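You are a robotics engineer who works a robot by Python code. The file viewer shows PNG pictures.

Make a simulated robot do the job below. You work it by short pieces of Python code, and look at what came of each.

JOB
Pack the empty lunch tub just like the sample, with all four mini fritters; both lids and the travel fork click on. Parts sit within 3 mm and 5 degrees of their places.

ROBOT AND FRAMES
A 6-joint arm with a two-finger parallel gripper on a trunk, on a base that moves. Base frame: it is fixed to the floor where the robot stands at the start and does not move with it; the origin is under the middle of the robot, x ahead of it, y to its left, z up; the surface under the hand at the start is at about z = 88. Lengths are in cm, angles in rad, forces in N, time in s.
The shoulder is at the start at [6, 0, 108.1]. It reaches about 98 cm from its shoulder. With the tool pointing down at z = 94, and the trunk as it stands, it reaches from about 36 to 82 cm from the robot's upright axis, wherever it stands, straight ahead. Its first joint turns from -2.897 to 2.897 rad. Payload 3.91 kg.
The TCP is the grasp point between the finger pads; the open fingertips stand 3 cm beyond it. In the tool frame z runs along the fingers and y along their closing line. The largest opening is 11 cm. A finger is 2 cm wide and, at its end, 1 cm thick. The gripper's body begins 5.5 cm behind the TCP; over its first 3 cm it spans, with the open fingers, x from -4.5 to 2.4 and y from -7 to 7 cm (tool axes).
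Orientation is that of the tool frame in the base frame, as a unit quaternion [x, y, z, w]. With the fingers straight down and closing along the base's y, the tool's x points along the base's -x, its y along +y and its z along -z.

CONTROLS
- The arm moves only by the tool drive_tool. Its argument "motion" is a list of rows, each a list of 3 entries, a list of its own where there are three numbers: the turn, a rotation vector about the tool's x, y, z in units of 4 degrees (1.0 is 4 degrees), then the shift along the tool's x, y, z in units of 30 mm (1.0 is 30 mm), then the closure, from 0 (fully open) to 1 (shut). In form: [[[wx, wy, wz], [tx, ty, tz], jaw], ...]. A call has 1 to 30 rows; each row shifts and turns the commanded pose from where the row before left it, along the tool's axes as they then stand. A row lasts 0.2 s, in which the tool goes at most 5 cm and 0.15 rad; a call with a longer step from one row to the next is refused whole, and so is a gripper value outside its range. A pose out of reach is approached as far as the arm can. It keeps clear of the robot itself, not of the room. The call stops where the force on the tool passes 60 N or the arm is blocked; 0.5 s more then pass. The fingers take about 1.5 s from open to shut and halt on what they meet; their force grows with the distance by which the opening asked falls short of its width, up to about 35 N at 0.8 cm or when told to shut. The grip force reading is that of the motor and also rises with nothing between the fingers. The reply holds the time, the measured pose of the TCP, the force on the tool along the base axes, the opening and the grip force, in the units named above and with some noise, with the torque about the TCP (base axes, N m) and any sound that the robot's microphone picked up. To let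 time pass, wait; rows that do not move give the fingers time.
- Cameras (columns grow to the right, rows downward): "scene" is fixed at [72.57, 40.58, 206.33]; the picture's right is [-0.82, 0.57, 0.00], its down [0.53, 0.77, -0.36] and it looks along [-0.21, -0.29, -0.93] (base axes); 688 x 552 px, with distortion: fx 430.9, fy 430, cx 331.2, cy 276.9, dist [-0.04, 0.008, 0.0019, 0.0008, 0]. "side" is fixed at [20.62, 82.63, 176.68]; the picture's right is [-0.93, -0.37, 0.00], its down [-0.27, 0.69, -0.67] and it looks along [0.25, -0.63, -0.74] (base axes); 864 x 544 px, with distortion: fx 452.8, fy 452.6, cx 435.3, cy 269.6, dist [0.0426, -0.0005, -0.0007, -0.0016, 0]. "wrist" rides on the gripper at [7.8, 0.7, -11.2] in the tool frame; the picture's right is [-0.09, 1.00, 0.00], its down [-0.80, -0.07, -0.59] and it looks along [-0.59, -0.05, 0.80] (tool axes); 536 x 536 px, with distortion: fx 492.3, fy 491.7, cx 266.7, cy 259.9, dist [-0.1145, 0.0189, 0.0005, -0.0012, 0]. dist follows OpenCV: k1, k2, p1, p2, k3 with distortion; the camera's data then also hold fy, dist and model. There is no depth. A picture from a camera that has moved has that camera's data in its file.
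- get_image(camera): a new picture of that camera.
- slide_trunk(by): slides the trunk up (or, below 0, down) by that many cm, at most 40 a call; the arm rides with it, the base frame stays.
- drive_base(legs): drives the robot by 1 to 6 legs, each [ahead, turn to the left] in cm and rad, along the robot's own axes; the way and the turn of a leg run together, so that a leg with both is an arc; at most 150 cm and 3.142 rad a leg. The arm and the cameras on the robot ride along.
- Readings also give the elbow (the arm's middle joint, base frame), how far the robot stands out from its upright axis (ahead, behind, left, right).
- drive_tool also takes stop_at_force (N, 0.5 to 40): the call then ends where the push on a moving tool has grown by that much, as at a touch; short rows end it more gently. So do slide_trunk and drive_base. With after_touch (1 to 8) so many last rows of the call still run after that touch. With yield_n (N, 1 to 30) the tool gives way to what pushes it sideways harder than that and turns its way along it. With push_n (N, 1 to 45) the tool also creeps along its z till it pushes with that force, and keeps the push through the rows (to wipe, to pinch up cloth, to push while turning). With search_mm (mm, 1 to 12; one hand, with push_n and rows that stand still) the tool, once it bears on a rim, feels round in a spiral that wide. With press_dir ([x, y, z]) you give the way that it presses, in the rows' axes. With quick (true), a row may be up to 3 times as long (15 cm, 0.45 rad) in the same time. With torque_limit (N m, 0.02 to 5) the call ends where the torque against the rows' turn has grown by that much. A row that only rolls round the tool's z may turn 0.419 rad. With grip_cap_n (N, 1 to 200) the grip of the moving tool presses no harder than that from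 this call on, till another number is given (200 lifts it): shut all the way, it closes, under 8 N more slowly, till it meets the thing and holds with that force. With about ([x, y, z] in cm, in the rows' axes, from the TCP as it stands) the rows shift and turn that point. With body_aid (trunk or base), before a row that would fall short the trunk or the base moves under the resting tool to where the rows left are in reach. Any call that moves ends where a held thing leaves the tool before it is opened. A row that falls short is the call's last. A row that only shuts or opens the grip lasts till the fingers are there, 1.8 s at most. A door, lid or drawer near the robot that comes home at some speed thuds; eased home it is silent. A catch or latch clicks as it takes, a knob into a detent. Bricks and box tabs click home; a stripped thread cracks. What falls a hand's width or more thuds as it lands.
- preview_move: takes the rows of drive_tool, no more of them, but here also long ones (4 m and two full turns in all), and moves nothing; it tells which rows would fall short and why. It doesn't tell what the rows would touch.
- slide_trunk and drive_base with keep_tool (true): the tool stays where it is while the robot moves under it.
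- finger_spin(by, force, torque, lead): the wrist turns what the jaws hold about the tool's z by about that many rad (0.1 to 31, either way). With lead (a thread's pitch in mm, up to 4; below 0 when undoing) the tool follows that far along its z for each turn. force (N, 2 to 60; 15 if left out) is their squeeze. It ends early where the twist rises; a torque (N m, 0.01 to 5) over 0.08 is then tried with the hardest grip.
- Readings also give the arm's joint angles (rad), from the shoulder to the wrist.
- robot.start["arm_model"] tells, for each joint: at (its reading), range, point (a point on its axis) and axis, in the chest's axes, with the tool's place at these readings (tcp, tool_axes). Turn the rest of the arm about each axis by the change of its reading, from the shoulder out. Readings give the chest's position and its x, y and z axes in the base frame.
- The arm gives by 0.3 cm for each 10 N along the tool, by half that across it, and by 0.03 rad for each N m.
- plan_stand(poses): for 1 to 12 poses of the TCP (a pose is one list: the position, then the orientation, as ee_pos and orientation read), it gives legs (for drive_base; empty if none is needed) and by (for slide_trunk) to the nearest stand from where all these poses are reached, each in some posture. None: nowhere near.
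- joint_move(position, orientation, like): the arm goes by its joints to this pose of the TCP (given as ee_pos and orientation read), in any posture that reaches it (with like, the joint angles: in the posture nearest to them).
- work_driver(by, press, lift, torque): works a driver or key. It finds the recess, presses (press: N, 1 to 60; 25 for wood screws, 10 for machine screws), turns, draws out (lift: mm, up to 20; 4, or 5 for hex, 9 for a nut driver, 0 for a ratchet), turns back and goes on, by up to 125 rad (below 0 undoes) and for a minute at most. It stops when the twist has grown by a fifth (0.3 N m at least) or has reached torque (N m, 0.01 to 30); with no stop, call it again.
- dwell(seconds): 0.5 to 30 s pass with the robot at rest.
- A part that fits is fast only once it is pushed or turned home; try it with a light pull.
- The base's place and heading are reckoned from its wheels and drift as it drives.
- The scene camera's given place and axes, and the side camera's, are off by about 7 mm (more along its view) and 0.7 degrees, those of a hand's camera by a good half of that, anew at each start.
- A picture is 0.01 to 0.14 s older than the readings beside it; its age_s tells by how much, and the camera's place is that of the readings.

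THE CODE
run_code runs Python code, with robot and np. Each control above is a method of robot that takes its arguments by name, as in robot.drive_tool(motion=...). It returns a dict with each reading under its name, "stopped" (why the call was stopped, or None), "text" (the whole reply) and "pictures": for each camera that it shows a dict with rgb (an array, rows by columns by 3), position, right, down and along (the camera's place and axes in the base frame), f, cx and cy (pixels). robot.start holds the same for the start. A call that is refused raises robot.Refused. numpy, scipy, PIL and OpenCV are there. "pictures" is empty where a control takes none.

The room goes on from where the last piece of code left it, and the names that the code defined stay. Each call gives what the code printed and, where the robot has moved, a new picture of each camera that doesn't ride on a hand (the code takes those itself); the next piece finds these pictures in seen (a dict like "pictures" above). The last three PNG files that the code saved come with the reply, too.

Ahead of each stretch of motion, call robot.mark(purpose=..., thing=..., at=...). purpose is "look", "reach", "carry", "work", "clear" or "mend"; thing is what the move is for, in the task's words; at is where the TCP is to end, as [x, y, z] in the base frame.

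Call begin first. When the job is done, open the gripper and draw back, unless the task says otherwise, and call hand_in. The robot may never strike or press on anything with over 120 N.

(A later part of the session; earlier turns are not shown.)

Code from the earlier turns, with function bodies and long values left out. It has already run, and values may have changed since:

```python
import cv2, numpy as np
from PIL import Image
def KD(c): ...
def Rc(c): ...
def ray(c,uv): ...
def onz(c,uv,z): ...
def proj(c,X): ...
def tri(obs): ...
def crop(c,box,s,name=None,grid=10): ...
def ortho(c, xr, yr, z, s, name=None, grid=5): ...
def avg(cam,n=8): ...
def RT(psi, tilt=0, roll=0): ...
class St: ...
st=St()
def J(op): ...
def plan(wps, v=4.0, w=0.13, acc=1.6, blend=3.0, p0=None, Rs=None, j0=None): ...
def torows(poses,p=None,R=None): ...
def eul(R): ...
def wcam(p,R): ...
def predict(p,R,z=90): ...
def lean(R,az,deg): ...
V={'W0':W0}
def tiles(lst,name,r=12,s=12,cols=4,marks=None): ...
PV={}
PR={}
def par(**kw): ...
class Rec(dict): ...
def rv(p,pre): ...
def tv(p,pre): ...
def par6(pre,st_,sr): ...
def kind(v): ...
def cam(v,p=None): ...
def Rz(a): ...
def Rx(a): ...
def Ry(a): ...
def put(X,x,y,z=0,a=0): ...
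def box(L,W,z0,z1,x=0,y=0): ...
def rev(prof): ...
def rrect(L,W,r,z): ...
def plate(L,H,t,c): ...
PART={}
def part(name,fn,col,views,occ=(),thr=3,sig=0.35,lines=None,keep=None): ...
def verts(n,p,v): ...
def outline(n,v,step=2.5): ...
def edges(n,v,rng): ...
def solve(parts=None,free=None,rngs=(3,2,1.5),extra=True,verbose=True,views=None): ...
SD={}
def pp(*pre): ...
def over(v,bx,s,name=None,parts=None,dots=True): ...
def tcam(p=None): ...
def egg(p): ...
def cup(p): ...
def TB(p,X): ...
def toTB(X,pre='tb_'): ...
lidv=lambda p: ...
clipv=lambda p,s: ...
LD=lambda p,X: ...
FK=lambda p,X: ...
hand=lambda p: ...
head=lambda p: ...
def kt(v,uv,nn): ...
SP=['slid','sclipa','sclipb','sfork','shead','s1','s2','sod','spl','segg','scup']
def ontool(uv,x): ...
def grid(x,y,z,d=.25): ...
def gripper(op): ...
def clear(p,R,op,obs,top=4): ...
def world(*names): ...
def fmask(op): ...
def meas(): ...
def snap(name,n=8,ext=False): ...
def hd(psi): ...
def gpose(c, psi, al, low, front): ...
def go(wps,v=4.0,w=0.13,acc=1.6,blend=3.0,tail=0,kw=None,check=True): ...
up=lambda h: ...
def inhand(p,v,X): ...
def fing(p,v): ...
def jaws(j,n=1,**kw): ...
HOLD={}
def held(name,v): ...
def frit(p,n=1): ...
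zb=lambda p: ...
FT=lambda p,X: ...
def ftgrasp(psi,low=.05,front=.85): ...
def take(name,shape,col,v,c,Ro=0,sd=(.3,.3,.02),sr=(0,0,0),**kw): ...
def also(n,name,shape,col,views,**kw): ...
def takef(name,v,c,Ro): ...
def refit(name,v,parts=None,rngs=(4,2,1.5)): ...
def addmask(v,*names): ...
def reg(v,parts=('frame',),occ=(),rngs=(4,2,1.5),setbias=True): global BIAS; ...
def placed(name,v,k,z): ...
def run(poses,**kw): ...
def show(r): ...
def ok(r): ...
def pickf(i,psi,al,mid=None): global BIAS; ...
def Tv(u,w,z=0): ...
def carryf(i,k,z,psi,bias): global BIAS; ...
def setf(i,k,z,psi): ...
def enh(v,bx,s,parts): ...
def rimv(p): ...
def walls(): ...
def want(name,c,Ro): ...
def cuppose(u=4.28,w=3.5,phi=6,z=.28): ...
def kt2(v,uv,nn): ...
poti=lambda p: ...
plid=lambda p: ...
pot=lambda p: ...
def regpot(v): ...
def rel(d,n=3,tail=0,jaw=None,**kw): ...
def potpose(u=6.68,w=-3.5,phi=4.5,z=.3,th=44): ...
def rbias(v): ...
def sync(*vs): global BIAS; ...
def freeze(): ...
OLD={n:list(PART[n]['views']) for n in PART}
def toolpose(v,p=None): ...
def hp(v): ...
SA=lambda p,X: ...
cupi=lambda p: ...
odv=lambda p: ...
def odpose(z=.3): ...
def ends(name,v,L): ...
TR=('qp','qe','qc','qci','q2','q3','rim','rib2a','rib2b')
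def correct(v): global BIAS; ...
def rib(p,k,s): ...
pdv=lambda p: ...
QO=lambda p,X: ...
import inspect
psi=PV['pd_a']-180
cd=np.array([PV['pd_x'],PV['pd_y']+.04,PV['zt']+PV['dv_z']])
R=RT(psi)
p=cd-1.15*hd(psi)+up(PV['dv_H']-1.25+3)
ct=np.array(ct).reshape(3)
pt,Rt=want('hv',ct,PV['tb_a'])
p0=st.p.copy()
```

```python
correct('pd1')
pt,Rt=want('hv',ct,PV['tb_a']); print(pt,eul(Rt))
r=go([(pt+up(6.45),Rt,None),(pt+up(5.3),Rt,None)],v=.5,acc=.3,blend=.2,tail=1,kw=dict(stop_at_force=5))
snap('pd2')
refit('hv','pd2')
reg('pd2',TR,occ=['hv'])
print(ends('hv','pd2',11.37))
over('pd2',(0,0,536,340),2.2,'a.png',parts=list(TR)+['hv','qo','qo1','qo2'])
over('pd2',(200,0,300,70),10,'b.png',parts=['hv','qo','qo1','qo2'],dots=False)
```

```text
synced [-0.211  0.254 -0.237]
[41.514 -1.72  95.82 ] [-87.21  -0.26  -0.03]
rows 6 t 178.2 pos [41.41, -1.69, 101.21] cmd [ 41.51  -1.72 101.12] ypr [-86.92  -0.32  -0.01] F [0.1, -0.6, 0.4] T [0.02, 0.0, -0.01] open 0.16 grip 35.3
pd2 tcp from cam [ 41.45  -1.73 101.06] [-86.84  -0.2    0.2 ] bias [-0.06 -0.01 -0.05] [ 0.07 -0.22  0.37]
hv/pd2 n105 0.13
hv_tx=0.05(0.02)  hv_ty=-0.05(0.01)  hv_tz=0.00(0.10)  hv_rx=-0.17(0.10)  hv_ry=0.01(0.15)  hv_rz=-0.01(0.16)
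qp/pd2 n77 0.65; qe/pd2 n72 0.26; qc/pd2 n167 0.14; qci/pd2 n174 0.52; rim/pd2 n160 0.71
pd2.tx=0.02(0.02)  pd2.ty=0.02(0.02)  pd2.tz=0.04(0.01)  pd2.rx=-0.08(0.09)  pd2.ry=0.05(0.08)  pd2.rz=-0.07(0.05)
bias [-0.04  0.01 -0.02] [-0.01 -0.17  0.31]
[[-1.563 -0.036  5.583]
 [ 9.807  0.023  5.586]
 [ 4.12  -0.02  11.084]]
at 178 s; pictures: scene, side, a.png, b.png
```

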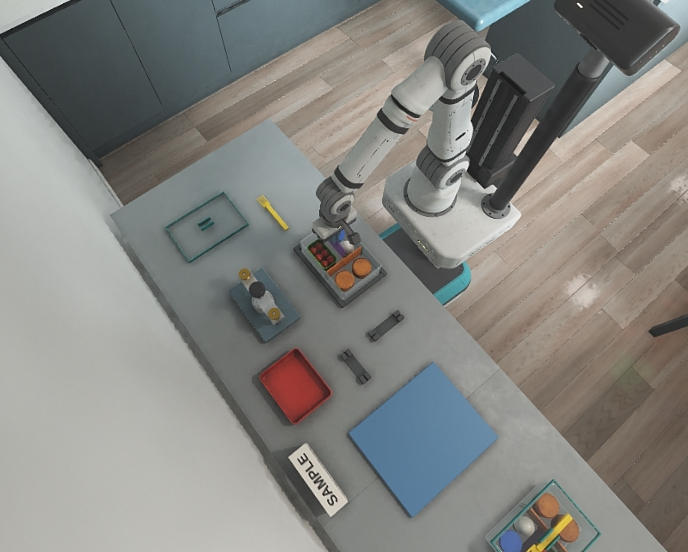

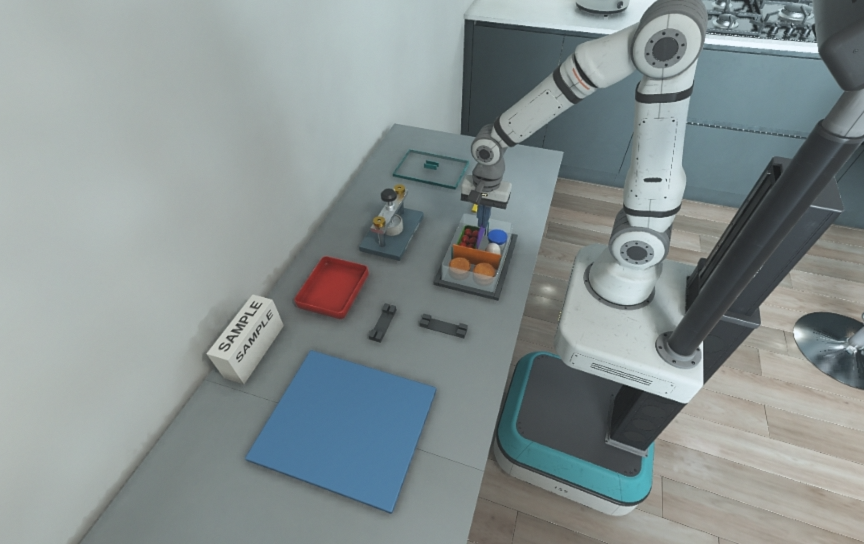

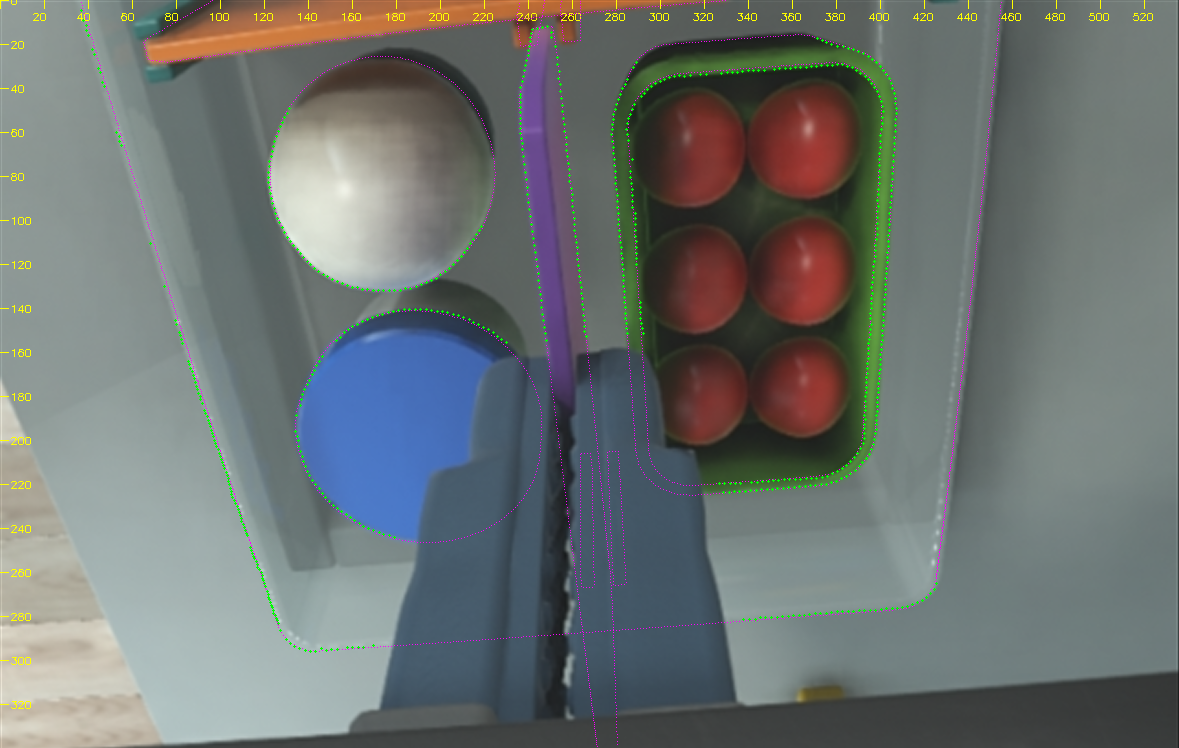

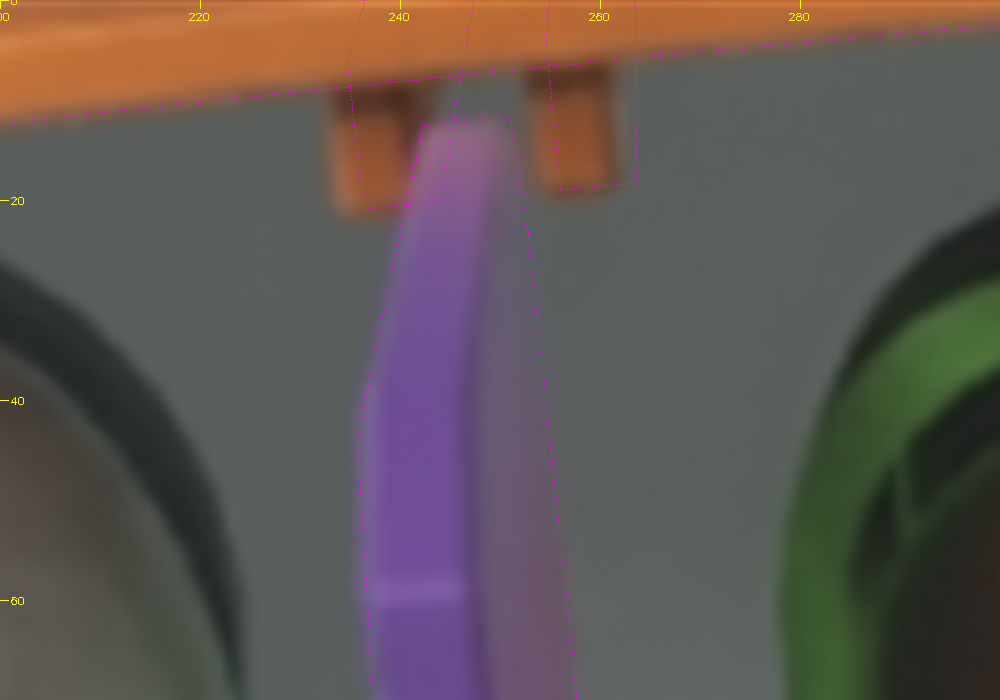

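```python
p1=st.p-up(5.3+.25)+np.array([-.01,0,0])
robot.mark(purpose='work',thing='purple divider',at=[float(a) for a in p1])
BIAS=np.zeros(3)
r=go([(p1,None,None)],v=.45,acc=.15,tail=2,kw=dict(stop_at_force=5))
print(r['text'][:600])
snap('pd3')
refit('hv','pd3')
reg('pd3',TR,occ=['hv'])
print(ends('hv','pd3',11.37))
over('pd3',(0,0,536,340),2.2,'a.png',parts=list(TR)+['hv','qo','qo1','qo2'])
```

```text
rows 18 t 182.1 pos [41.39, -1.66, 95.83] cmd [41.5  -1.72 95.57] ypr [-86.92  -0.17   0.16] F [-0.2, 0.3, 0.5] T [0.02, 0.02, 0.05] open 0.16 grip 35.2
    ["stopped in row 17: the force on the tool changed by as much as was asked; the commanded pose now lies on the row's line, as far along as the tool got"]
clock: 182.1
ee_pos: [41.39, -1.66, 95.83]
orientation: [0.688, 0.726, 0.0, 0.002]
ft_force: [-0.2, 0.3, 0.5]
torque: [0.02, 0.02, 0.05]
opening: 0.16
grasp_force: 35.2
joint angles: [0.045, 0.237, 0.0, 2.361, -0.007, 0.539, 1.478]
elbow: [19.01, -0.33, 146.17]
joints allow a turn about the tool's z of: [1.396, -4.363]
trunk travel left (down, up): [-50.6, 10.4]
robot x, y, heading: [0.19, -0.01, -0.003]
stands out: [47.1, 26.0, 26.3, 26.3]
chest position: [-0.02, 0.01, 108.08]
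chest axes: [[1.0, 0.0, 0.0], [0.0, 1.0, 0.0], [0.0, 0.0, 1.0]]
stopped in row 17: the force on the tool changed by a
pd3 tcp from cam [41.52 -1.77 95.71] [-86.97  -0.3    0.23] bias [ 0.02 -0.05 -0.12] [-0.03 -0.26  0.24]
hv/pd3 n34 0.10
hv_tx=0.00(0.12)  hv_ty=-0.03(0.04)  hv_tz=0.00(0.10)  hv_rx=0.05(0.37)  hv_ry=-0.00(0.15)  hv_rz=-0.00(0.22)
qp/pd3 n29 0.79; qe/pd3 n78 0.35; qc/pd3 n166 0.30; qci/pd3 n193 0.35; rim/pd3 n204 0.74
pd3.tx=-0.02(0.01)  pd3.ty=0.07(0.01)  pd3.tz=-0.03(0.01)  pd3.rx=-0.06(0.08)  pd3.ry=-0.01(0.08)  pd3.rz=0.04(0.05)
bias [-0.    0.01 -0.15] [-0.09 -0.27  0.28]
[[-1.603  0.029  0.151]
 [ 9.767  0.083  0.174]
 [ 4.071  0.013  5.662]]
at 182 s; pictures: scene, side, a.png
```

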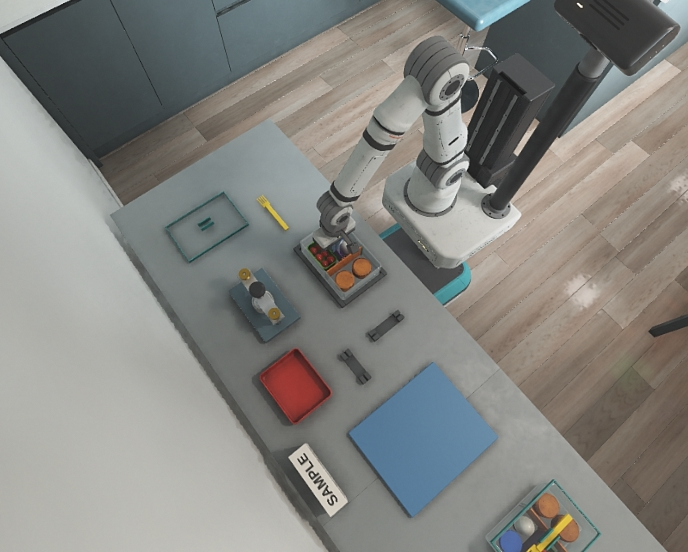

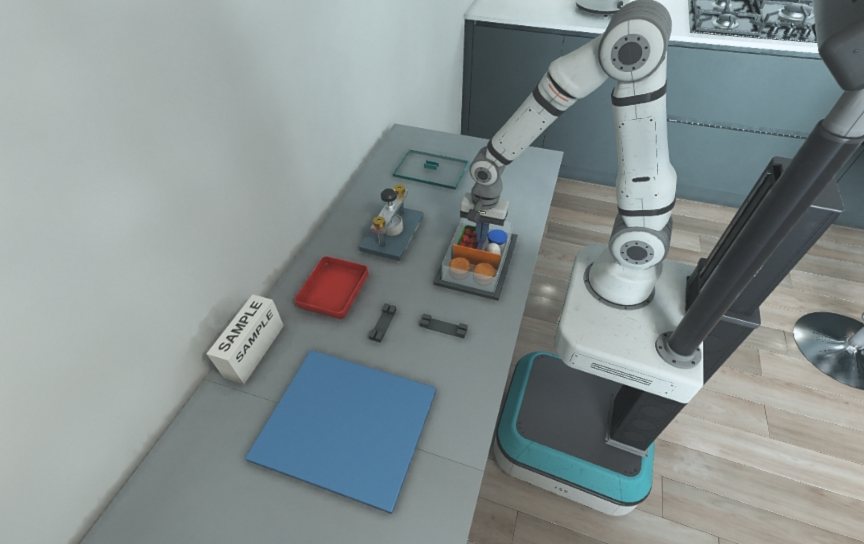

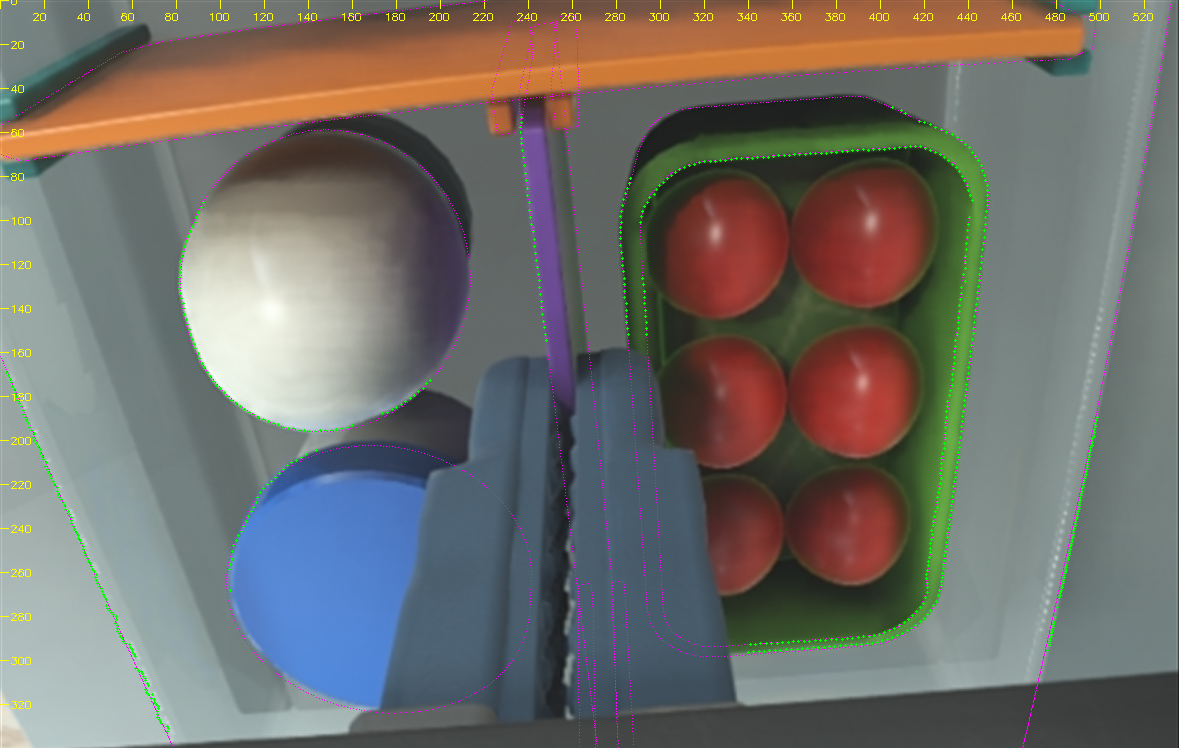

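```python
p0=st.p.copy()
robot.mark(purpose='clear',thing='purple divider',at=[float(a) for a in p0+up(11)])
r=jaws(J(.95))
ok(go([(p0+up(3),None,None),(p0+up(11),None,J(4.6))],v=3,acc=.8,blend=1))
snap('t3',ext=True)
PART['qv']=None;del PART['qv']
par(qv_u=(4.12,.1),qv_w=(0,.3),qv_a=(0,2),qv_z=(.3,.05))
part('qv',lambda p,v:TB(p,pdv(p)@Rz(p['qv_a']).T+[p['qv_u'],p['qv_w'],p['qv_z']]),(.3,-1,.7),['t3'],occ=[('qo','t3')])
reg('t3',TR,occ=['qv','qo'])
solve(['qv'],free=['qv_'],extra=False);pp('qv_')
over('t3',(60,0,470,300),2.8,'a.png',parts=list(TR)+['qv','qo','qo1','qo2'],dots=False)
Image.fromarray(crop(V['t3'],(220,170,320,270),9)).save('b.png')
```

```text
t 182.8 pos [41.4, -1.66, 95.8] cmd [41.5  -1.72 95.83] ypr [-86.92  -0.17   0.16] F [-0.8, 0.0, -0.6] T [-0.01, 0.01, -0.05] open 0.97 grip 0.1
    ['mean force: [-0.28, 0.13, 0.25]']
rows 8 t 184.7 pos [41.4, -1.68, 107.06] cmd [ 41.51  -1.73 106.98] ypr [-86.92  -0.25   0.4 ] F [0.9, -0.4, 0.7] T [0.02, -0.01, 0.01] open 4.44 grip 0.1
t3 tcp from cam [ 41.57  -1.73 106.91] [-86.96  -0.2    0.48] bias [ 0.06  0.   -0.06] [ 0.08 -0.51  0.26]
qp/t3 n97 0.46; qe/t3 n55 0.20; qc/t3 n152 0.14; qci/t3 n149 0.26; rim/t3 n114 1.08; rib2a/t3 n12 0.18; rib2b/t3 n20 0.08
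t3.tx=-0.12(0.02)  t3.ty=0.03(0.03)  t3.tz=-0.04(0.02)  t3.rx=-0.01(0.09)  t3.ry=-0.00(0.08)  t3.rz=-0.08(0.05)
bias [-0.06  0.04 -0.1 ] [ 0.07 -0.51  0.17]
qv/t3 n100 0.12
qv_u=4.12(0.05)  qv_w=0.01(0.01)  qv_a=0.04(0.11)  qv_z=0.30(0.05)
at 185 s; pictures: scene, side, a.png, b.png
```

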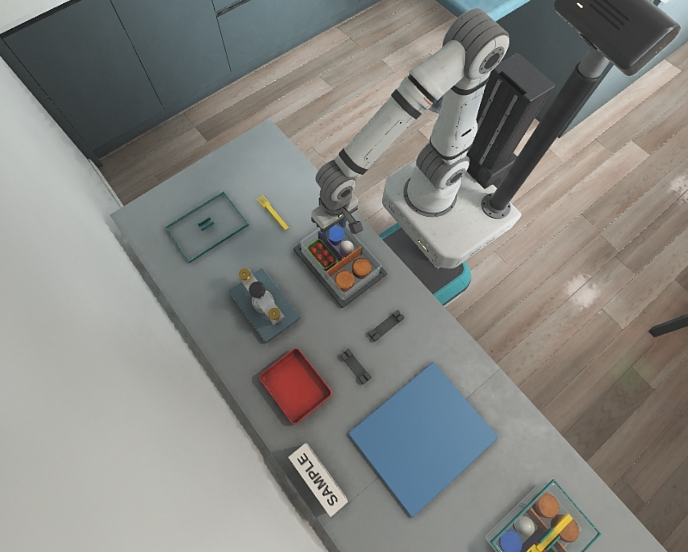

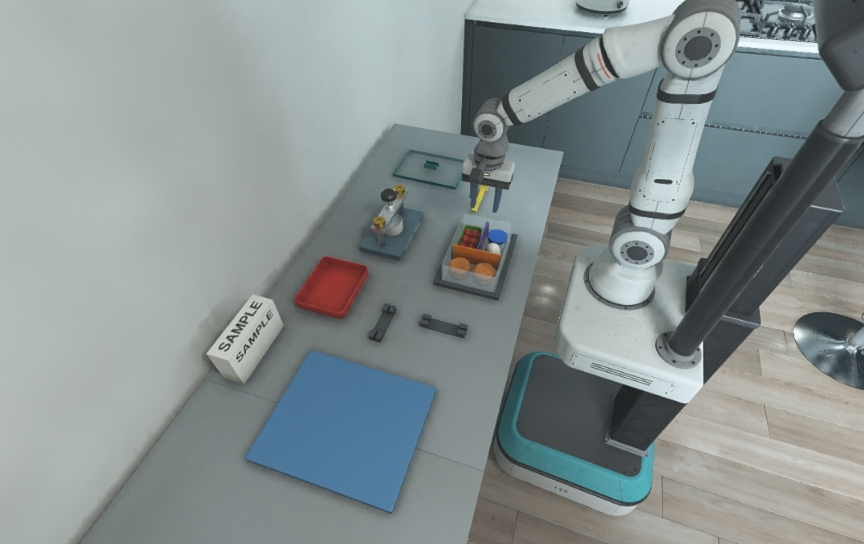

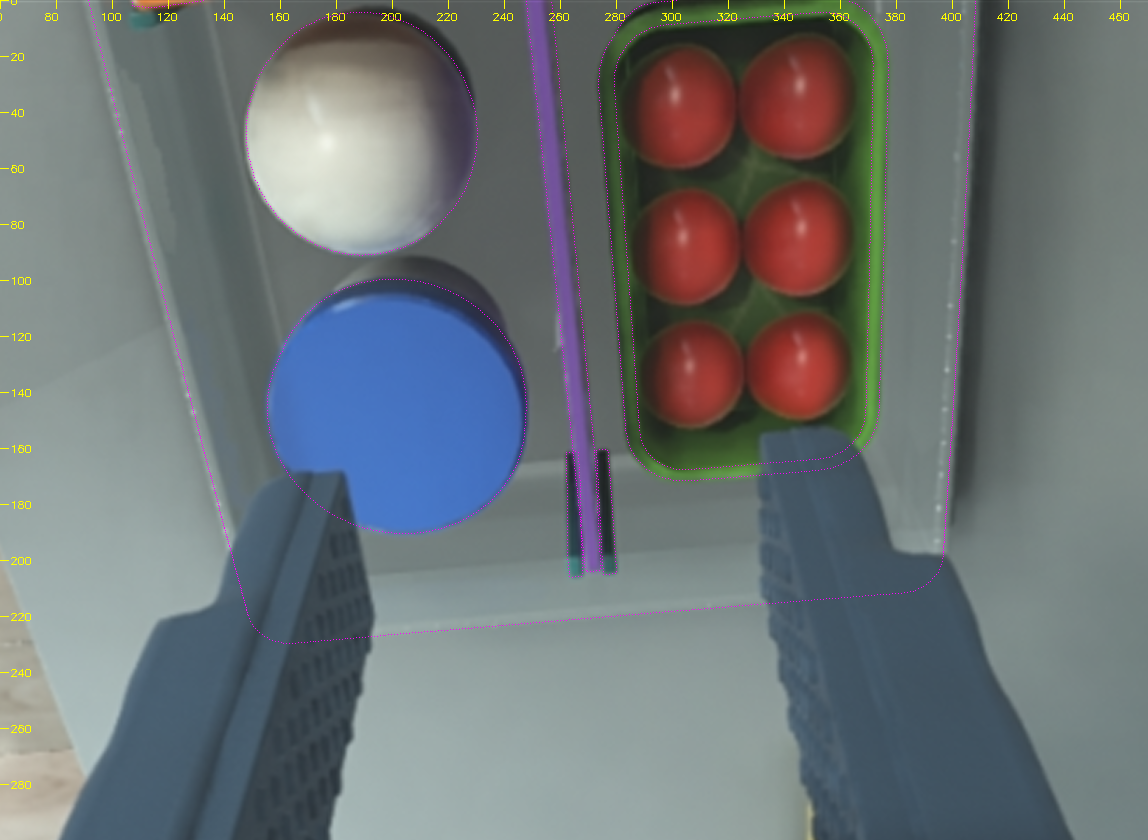

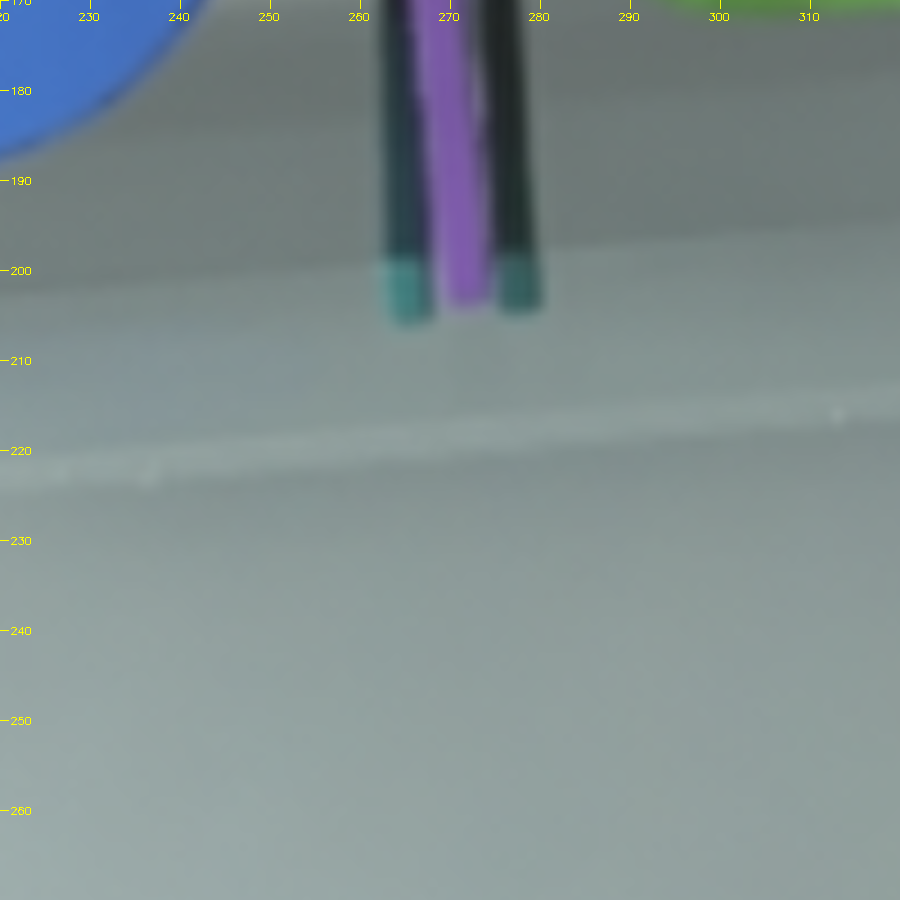

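```python
print(SP)
for n in SP: print(n,PART[n]['views'])
ks=[k for k in PV if k.startswith('s') and '_' in k]
print('  '.join('%s=%.2f(%.2f)'%(k,PV[k],SD.get(k,0)) for k in ks))
print('  '.join('%s=%.2f(%.2f)'%(k,PV[k],SD.get(k,0)) for k in PV if k.startswith('q')))
print(list(V))
Image.fromarray(crop(V['t3_s'],(480,470,610,552),8)).save('a.png')
Image.fromarray(crop(V['t3_s'],(285,205,395,315),8)).save('b.png')
Image.fromarray(crop(V['t3_d'],(425,200,530,305),9)).save('c.png')
```

```text
['slid', 'sclipa', 'sclipb', 'sfork', 'shead', 's1', 's2', 'sod', 'spl', 'segg', 'scup']
slid []
sclipa []
sclipb []
sfork []
shead []
s1 []
s2 []
sod []
spl []
segg []
scup []
sc_tx=0.61(0.32)  sc_ty=0.37(0.18)  sc_tz=0.23(0.11)  sc_rx=-0.01(0.08)  sc_ry=0.32(0.16)  sc_rz=-0.41(0.03)  sd_tx=0.15(0.17)  sd_ty=-0.18(0.07)  sd_tz=0.33(0.13)  sd_rx=0.56(0.05)  sd_ry=-0.38(0.10)  sd_rz=-0.29(0.03)  sa_x=44.57(0.02)  sa_y=86.71(0.03)  sa_a=2.22(0.08)  sl_z=5.88(0.03)  s1_u=-6.16(0.01)  s1_w=-3.24(0.02)  s2_u=-6.18(0.01)  s2_w=3.19(0.02)  sp_u=6.71(0.02)  sp_w=-3.53(0.02)  sp_z=4.21(0.03)  se_u=1.48(0.07)  se_w=-3.49(0.04)  se_z=-0.02(0.21)  su_u=4.28(0.02)  su_w=3.57(0.02)  su_a=0.07(0.18)  sf_u=-7.56(0.02)  sf_w=-0.07(0.02)  sf_z=1.13(0.06)  sa_z=-0.03(0.06)  su_z=0.30(0.00)  spd_u=4.17(0.06)
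q1_u=-6.08(0.02)  q1_w=-3.19(0.01)  q1_z=0.33(0.04)  q2_u=-6.01(0.01)  q2_w=-3.17(0.01)  q2_z=2.00(0.02)  q4_u=-6.20(0.02)  q4_w=3.25(0.03)  q4_z=0.29(0.04)  q3_u=-6.05(0.02)  q3_w=3.20(0.02)  q3_z=2.00(0.03)  qc_u=4.13(0.01)  qc_w=3.50(0.01)  qc_z=0.37(0.01)  qc_a=-0.04(0.03)  qp_u=6.61(0.01)  qp_w=-3.63(0.01)  qp_z=3.28(0.01)  qe_u=1.41(0.01)  qe_w=-3.57(0.01)  qe_z=0.23(0.02)  qe_rx=0.05(0.03)  qe_ry=-0.05(0.03)  qe_rz=0.00(0.00)  qo_u=-1.82(0.01)  qo_w=0.02(0.07)  qo_a=0.12(0.08)  qo_l=0.01(0.11)  qo_z=0.27(0.05)  qv_u=4.12(0.05)  qv_w=0.01(0.01)  qv_a=0.04(0.11)  qv_z=0.30(0.05)
['W0', 'A', 'A_s', 'A_d', 'B', 'B_s', 'B_d', 'C', 'C_s', 'C_d', 'D', 'D_s', 'D_d', 'F', 'F_s', 'F_d', 'G', 'G_s', 'G_d', 'S', 'Sd', 'f1a', 'f1a_s', 'f1a_d', 'Af', 'Cf', 'Ff', 'f1af', 'f1b', 'f1c', 'f1d', 'f1e', 'f1e_s', 'f1e_d', 'f1f', 'f1g', 'f1h', 'f1i', 'f1j', 'f1k', 'f1l', 'f2a', 'f2c', 'f2j', 'f2l', 'f4a', 'f4c', 'f4j', 'f4l', 'f3a', 'f3c', 'f3j', 'f3l', 'cua', 'cuc', 'cuj', 'cul', 'cul_s', 'cul_d', 'poa', 'poa_s', 'poa_d', 'poc', 'pok', 'pol', 'pka', 'pkc', 'pkj', 'pkk', 'pkl', 'pkm', 'pkn', 'pkn_s', 'pkn_d', 'pko', 'pkp', 'pkq', 'pkr', 'pks', 't1', 't1_s', 't1_d', 'ega', 'egc', 'egd', 'egd_s', 'egd_d', 'egj', 'egk', 'egl', 'egm', 'oda', 'odc', 'odj', 'odj_s', 'odj_d', 'odk', 'odl', 'odm', 't2', 'pda', 'pdg', 'pd1', 'pd2', 'pd3', 't3', 't3_s', 't3_d']
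at 185 s; pictures: a.png, b.png, c.png
```

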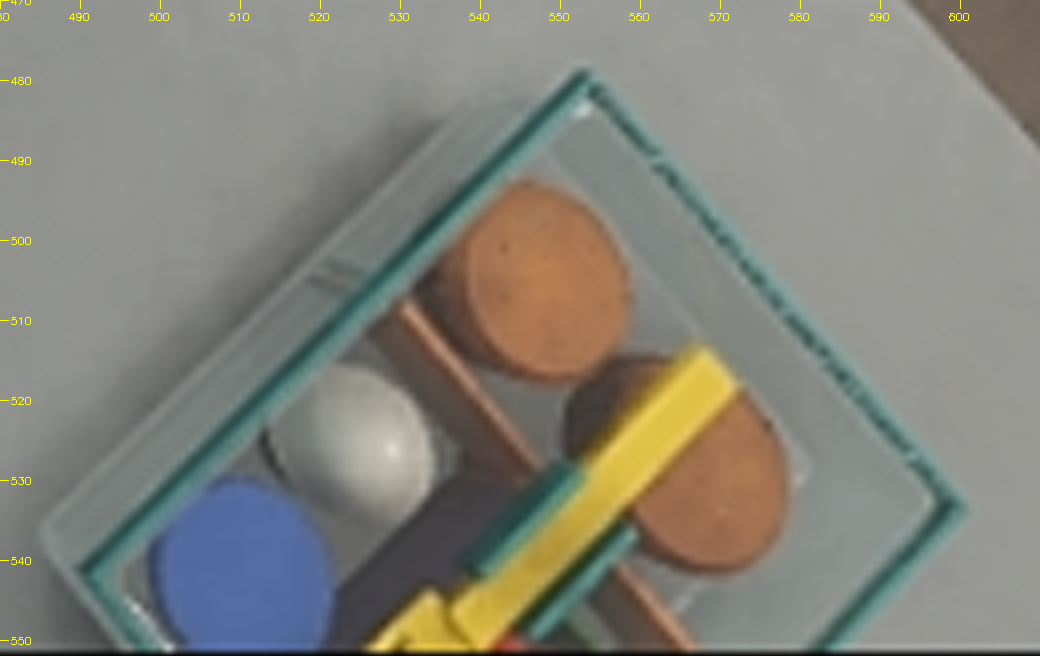

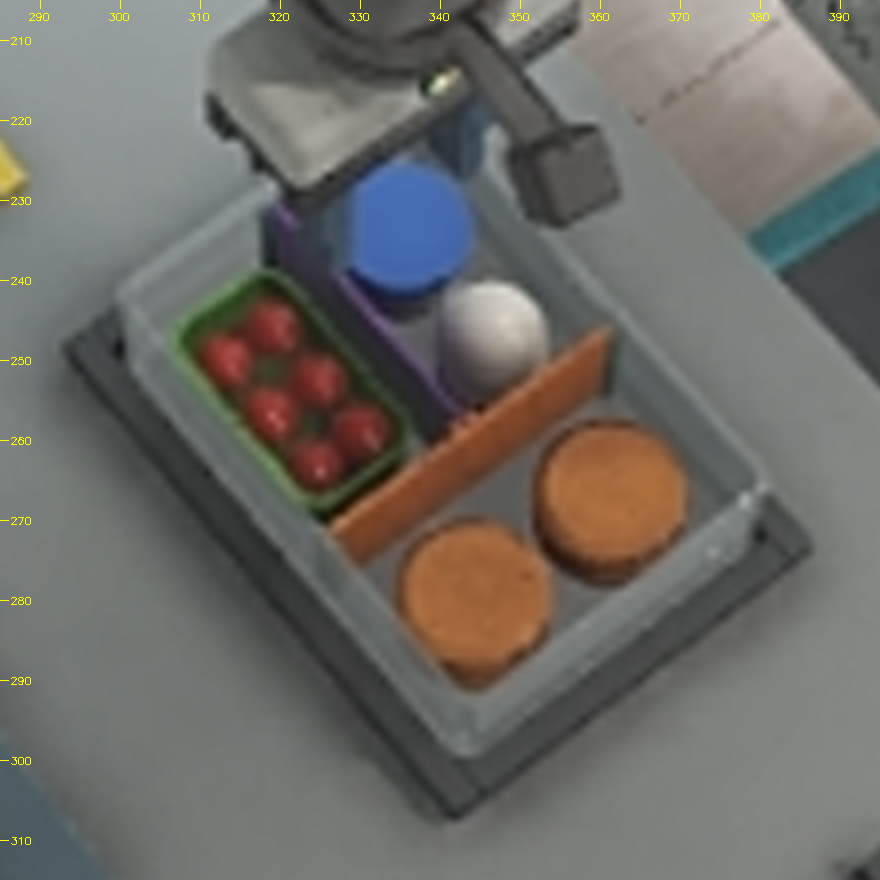

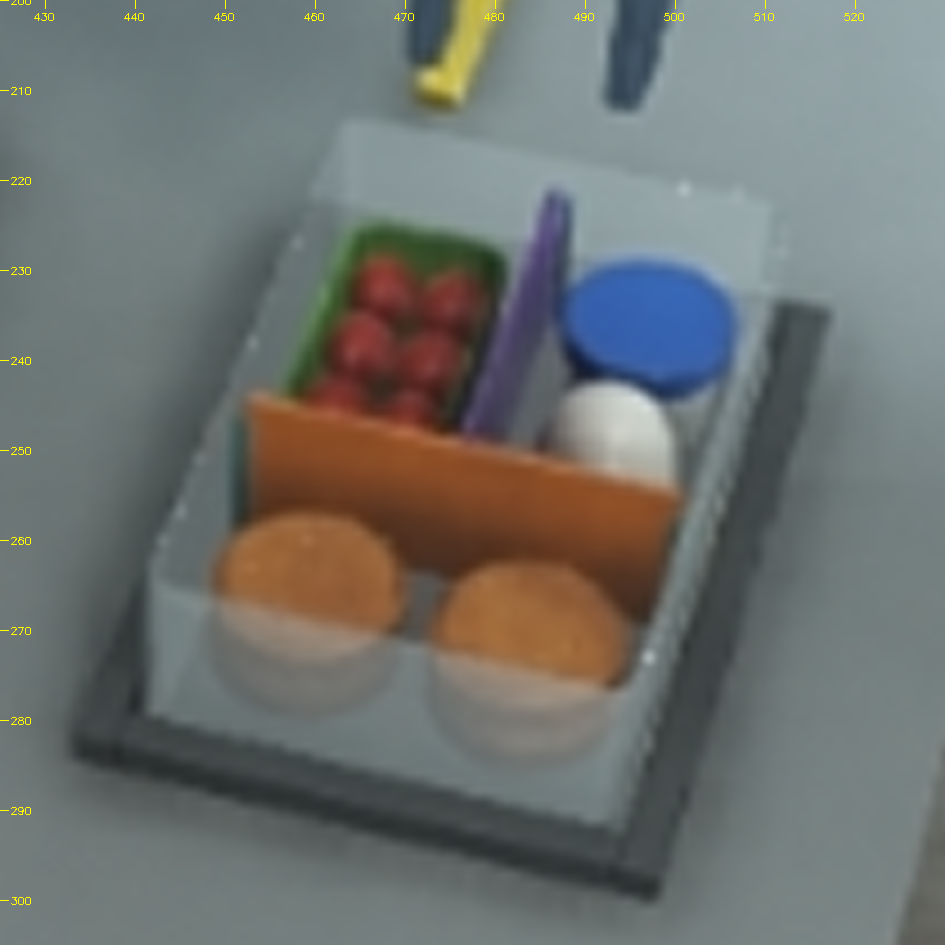

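```python
Image.fromarray(crop(V['t3_s'],(220,255,310,345),9)).save('a.png')
Image.fromarray(crop(V['t3_d'],(350,175,430,265),9)).save('b.png')
Image.fromarray(crop(V['D'],(0,0,536,340),2,grid=20)).save('c.png')
for a,b in (((244,273),(400,189)),((275,314),(378,221)),((257,289),(388,194))):
    print(tri([(cam('t3_s'),a),(cam('t3_d'),b)]))
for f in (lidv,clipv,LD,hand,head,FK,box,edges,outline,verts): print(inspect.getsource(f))
for n in ('lid','clipa','clipb','fork','head','rim','frame'): print(n,{k:v for k,v in PART[n].items() if k not in('fn','occ')},OLD.get(n))
print('  '.join('%s=%.2f(%.2f|%.2f)'%(k,PV[k],SD.get(k,0),PR[k][1]) for k in PV if k[:3] in('ld_','cl_','fk_')))
```

```text
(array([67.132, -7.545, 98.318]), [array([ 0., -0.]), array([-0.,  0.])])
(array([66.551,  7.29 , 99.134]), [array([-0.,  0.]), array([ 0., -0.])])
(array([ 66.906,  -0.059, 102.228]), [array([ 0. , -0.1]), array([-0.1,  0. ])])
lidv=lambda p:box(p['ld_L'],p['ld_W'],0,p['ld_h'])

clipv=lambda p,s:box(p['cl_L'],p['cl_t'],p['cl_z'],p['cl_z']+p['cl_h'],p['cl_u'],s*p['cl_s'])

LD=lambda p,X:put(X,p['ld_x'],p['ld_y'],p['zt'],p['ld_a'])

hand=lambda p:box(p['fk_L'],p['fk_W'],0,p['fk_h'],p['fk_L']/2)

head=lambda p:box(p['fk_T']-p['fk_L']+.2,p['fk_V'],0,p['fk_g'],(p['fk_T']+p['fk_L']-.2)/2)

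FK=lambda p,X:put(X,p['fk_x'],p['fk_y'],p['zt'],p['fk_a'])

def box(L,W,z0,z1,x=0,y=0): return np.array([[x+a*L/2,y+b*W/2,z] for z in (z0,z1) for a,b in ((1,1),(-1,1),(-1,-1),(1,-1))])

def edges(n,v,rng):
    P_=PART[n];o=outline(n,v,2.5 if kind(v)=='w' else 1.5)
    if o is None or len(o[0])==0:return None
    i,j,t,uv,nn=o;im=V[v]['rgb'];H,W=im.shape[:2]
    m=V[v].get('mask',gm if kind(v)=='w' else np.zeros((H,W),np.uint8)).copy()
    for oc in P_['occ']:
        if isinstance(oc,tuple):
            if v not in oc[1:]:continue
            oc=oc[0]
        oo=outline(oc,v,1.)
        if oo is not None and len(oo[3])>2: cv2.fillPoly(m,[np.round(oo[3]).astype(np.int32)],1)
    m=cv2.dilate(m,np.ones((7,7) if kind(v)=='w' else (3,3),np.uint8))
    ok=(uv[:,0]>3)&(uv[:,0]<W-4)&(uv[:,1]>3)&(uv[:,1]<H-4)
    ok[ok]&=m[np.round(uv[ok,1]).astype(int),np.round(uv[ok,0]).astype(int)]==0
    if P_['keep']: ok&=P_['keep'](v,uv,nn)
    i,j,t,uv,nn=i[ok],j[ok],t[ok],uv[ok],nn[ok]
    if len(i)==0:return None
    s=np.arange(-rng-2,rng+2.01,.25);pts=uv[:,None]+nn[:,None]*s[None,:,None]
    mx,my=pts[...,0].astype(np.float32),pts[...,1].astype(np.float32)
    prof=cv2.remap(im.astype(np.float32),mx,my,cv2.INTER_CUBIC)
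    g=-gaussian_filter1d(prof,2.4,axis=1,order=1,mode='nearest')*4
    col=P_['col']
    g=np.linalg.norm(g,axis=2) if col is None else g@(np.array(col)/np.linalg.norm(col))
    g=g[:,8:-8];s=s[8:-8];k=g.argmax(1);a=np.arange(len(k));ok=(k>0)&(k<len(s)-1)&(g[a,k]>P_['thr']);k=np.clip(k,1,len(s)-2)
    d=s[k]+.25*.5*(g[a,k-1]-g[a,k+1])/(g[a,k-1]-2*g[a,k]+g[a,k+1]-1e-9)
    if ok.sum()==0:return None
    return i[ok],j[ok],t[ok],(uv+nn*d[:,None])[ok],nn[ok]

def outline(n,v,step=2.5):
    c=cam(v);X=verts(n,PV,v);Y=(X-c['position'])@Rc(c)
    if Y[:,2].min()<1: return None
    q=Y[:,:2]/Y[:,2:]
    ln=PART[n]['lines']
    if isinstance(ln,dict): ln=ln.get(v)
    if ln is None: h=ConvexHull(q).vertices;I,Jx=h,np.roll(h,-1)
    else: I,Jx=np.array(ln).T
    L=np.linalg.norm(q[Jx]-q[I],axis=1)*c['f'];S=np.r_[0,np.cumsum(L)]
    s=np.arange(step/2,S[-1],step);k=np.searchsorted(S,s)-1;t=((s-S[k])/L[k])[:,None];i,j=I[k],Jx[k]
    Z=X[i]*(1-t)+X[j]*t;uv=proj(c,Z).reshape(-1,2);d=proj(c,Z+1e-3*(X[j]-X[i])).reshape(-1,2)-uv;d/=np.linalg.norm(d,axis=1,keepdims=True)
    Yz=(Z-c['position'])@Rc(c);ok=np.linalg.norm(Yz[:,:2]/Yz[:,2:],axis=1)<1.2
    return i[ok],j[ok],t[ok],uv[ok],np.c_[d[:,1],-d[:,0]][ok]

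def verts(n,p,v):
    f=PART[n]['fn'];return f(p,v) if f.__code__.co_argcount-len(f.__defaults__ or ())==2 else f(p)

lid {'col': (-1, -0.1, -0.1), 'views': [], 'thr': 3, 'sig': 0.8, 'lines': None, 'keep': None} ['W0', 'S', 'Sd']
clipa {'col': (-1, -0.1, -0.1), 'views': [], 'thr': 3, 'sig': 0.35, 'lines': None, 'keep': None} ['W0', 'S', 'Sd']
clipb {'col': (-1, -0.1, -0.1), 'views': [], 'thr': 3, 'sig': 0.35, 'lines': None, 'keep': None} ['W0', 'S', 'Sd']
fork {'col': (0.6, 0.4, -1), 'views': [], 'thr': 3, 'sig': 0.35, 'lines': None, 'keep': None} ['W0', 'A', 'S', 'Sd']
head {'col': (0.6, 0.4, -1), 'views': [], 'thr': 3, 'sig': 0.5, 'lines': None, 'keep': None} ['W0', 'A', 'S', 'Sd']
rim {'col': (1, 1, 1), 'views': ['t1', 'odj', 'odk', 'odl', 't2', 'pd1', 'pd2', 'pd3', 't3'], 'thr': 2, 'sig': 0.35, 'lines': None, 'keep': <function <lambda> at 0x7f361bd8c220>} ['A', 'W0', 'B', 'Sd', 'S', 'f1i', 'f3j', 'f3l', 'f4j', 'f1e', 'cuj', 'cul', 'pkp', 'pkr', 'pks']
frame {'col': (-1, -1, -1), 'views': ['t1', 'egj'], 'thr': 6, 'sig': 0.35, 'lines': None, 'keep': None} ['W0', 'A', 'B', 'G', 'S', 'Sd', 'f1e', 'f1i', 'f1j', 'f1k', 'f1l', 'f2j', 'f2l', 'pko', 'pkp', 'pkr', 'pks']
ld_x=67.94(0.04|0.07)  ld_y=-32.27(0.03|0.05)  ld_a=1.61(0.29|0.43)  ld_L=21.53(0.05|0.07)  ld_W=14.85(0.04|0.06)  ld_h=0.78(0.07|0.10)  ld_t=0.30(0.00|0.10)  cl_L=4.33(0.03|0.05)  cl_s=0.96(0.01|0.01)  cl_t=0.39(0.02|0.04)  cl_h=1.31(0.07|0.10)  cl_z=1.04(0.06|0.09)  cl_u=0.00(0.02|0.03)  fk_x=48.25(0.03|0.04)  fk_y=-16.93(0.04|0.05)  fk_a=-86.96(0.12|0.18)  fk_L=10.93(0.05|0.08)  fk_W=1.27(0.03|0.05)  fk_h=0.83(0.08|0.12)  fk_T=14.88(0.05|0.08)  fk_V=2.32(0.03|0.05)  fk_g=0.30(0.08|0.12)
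at 185 s; pictures: a.png, b.png, c.png
```

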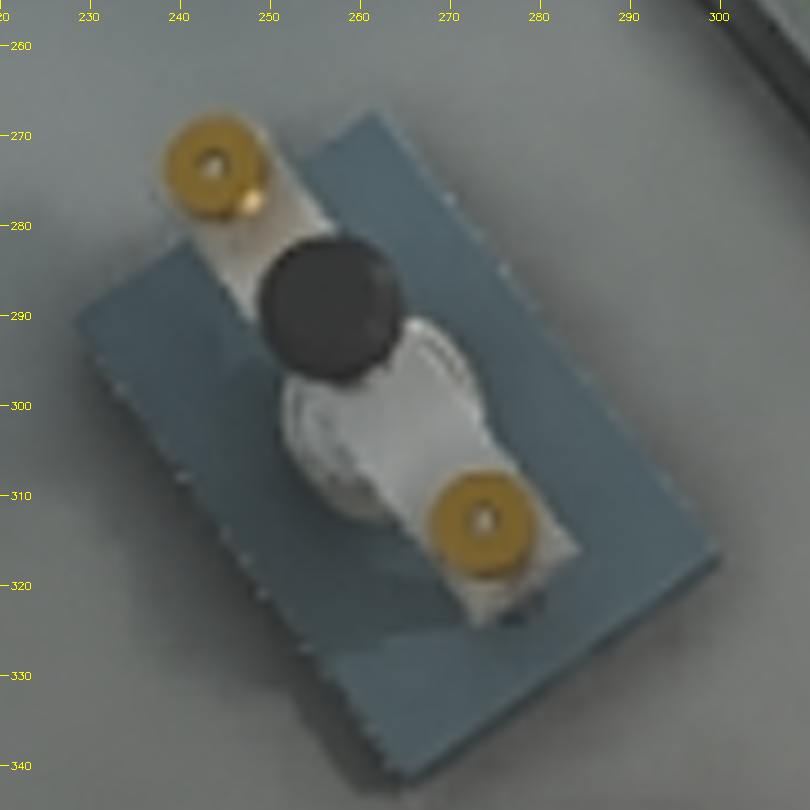

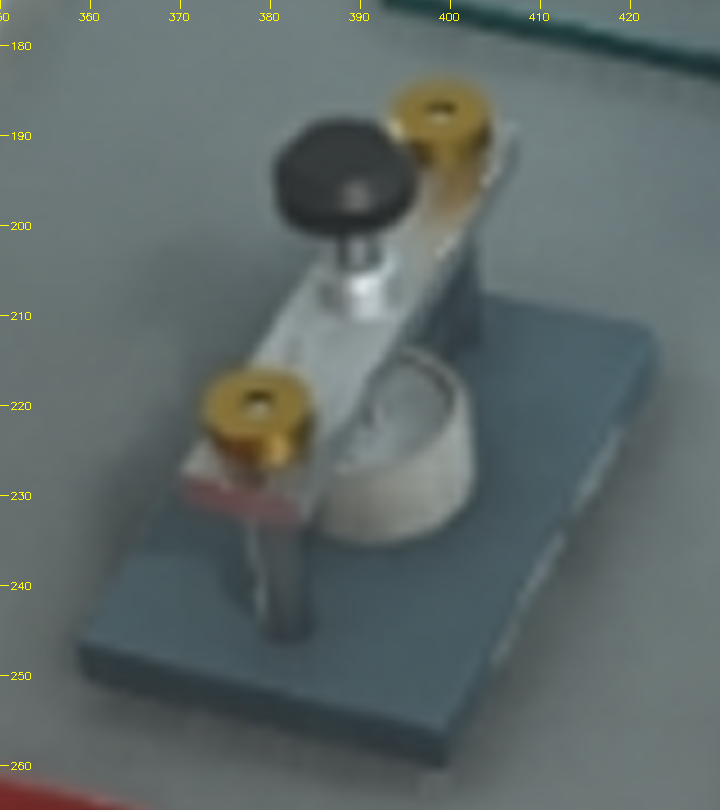

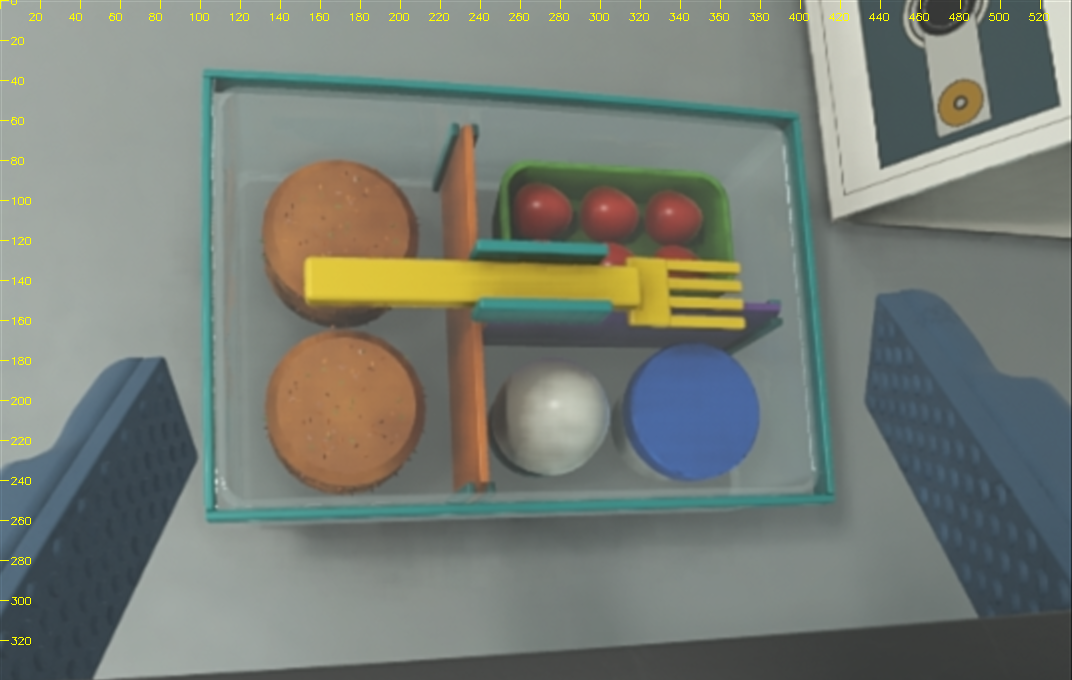

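```python
BIAS=toolpose('t3')[0]-st.p; sync('pd3','t3')
cl=np.array([PV['ld_x'],PV['ld_y'],PV['zt']]);psi=1.7;R=RT(psi)
pg=cl+up(1.2+3)
robot.mark(purpose='reach',thing='tub lid',at=[float(a) for a in pg])
ok(go([(np.array([59,-27,105.]),RT(-22),None),(pg+up(6),R,J(4.6))],v=4,acc=1.4,blend=8,tail=1))
snap('lda',ext=True)
for n in ('lid','clipa','clipb'):PART[n]['views']=['lda']
for k,s in (('ld_x',.3),('ld_y',.3),('ld_a',1)):PR[k]=(PV[k],s)
solve(['lid','clipa','clipb'],free=['ld_','cl_'],extra=False,rngs=(6,3,2,1.5));pp('ld_');pp('cl_')
over('lda',(0,0,536,340),2.2,'a.png')
over('lda',(210,60,320,190),8,'b.png',dots=False)
```

```text
synced [-0.012 -0.39   0.227]
rows 16 t 188.1 pos [67.97, -32.2, 98.36] cmd [ 67.94 -32.27  98.3 ] ypr [2.06 0.45 0.24] F [-1.4, 0.4, 1.0] T [-0.02, -0.02, 0.0] open 4.44 grip 0.1
lda tcp from cam [ 68.14 -32.22  98.04] [1.99 0.53 0.27] bias [ 0.21  0.05 -0.26] [0.26 0.54 0.29]
lid/lda n175 0.53; clipa/lda n97 0.28; clipb/lda n102 0.16
ld_x=67.95(0.04)  ld_y=-32.25(0.00)  ld_a=1.68(0.14)  ld_L=21.55(0.06)  ld_W=14.78(0.04)  ld_h=0.70(0.06)  ld_t=0.30(0.00)
cl_L=4.37(0.03)  cl_s=0.95(0.01)  cl_t=0.38(0.01)  cl_h=1.33(0.07)  cl_z=1.01(0.08)  cl_u=-0.01(0.03)
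at 188 s; pictures: scene, side, a.png, b.png
```

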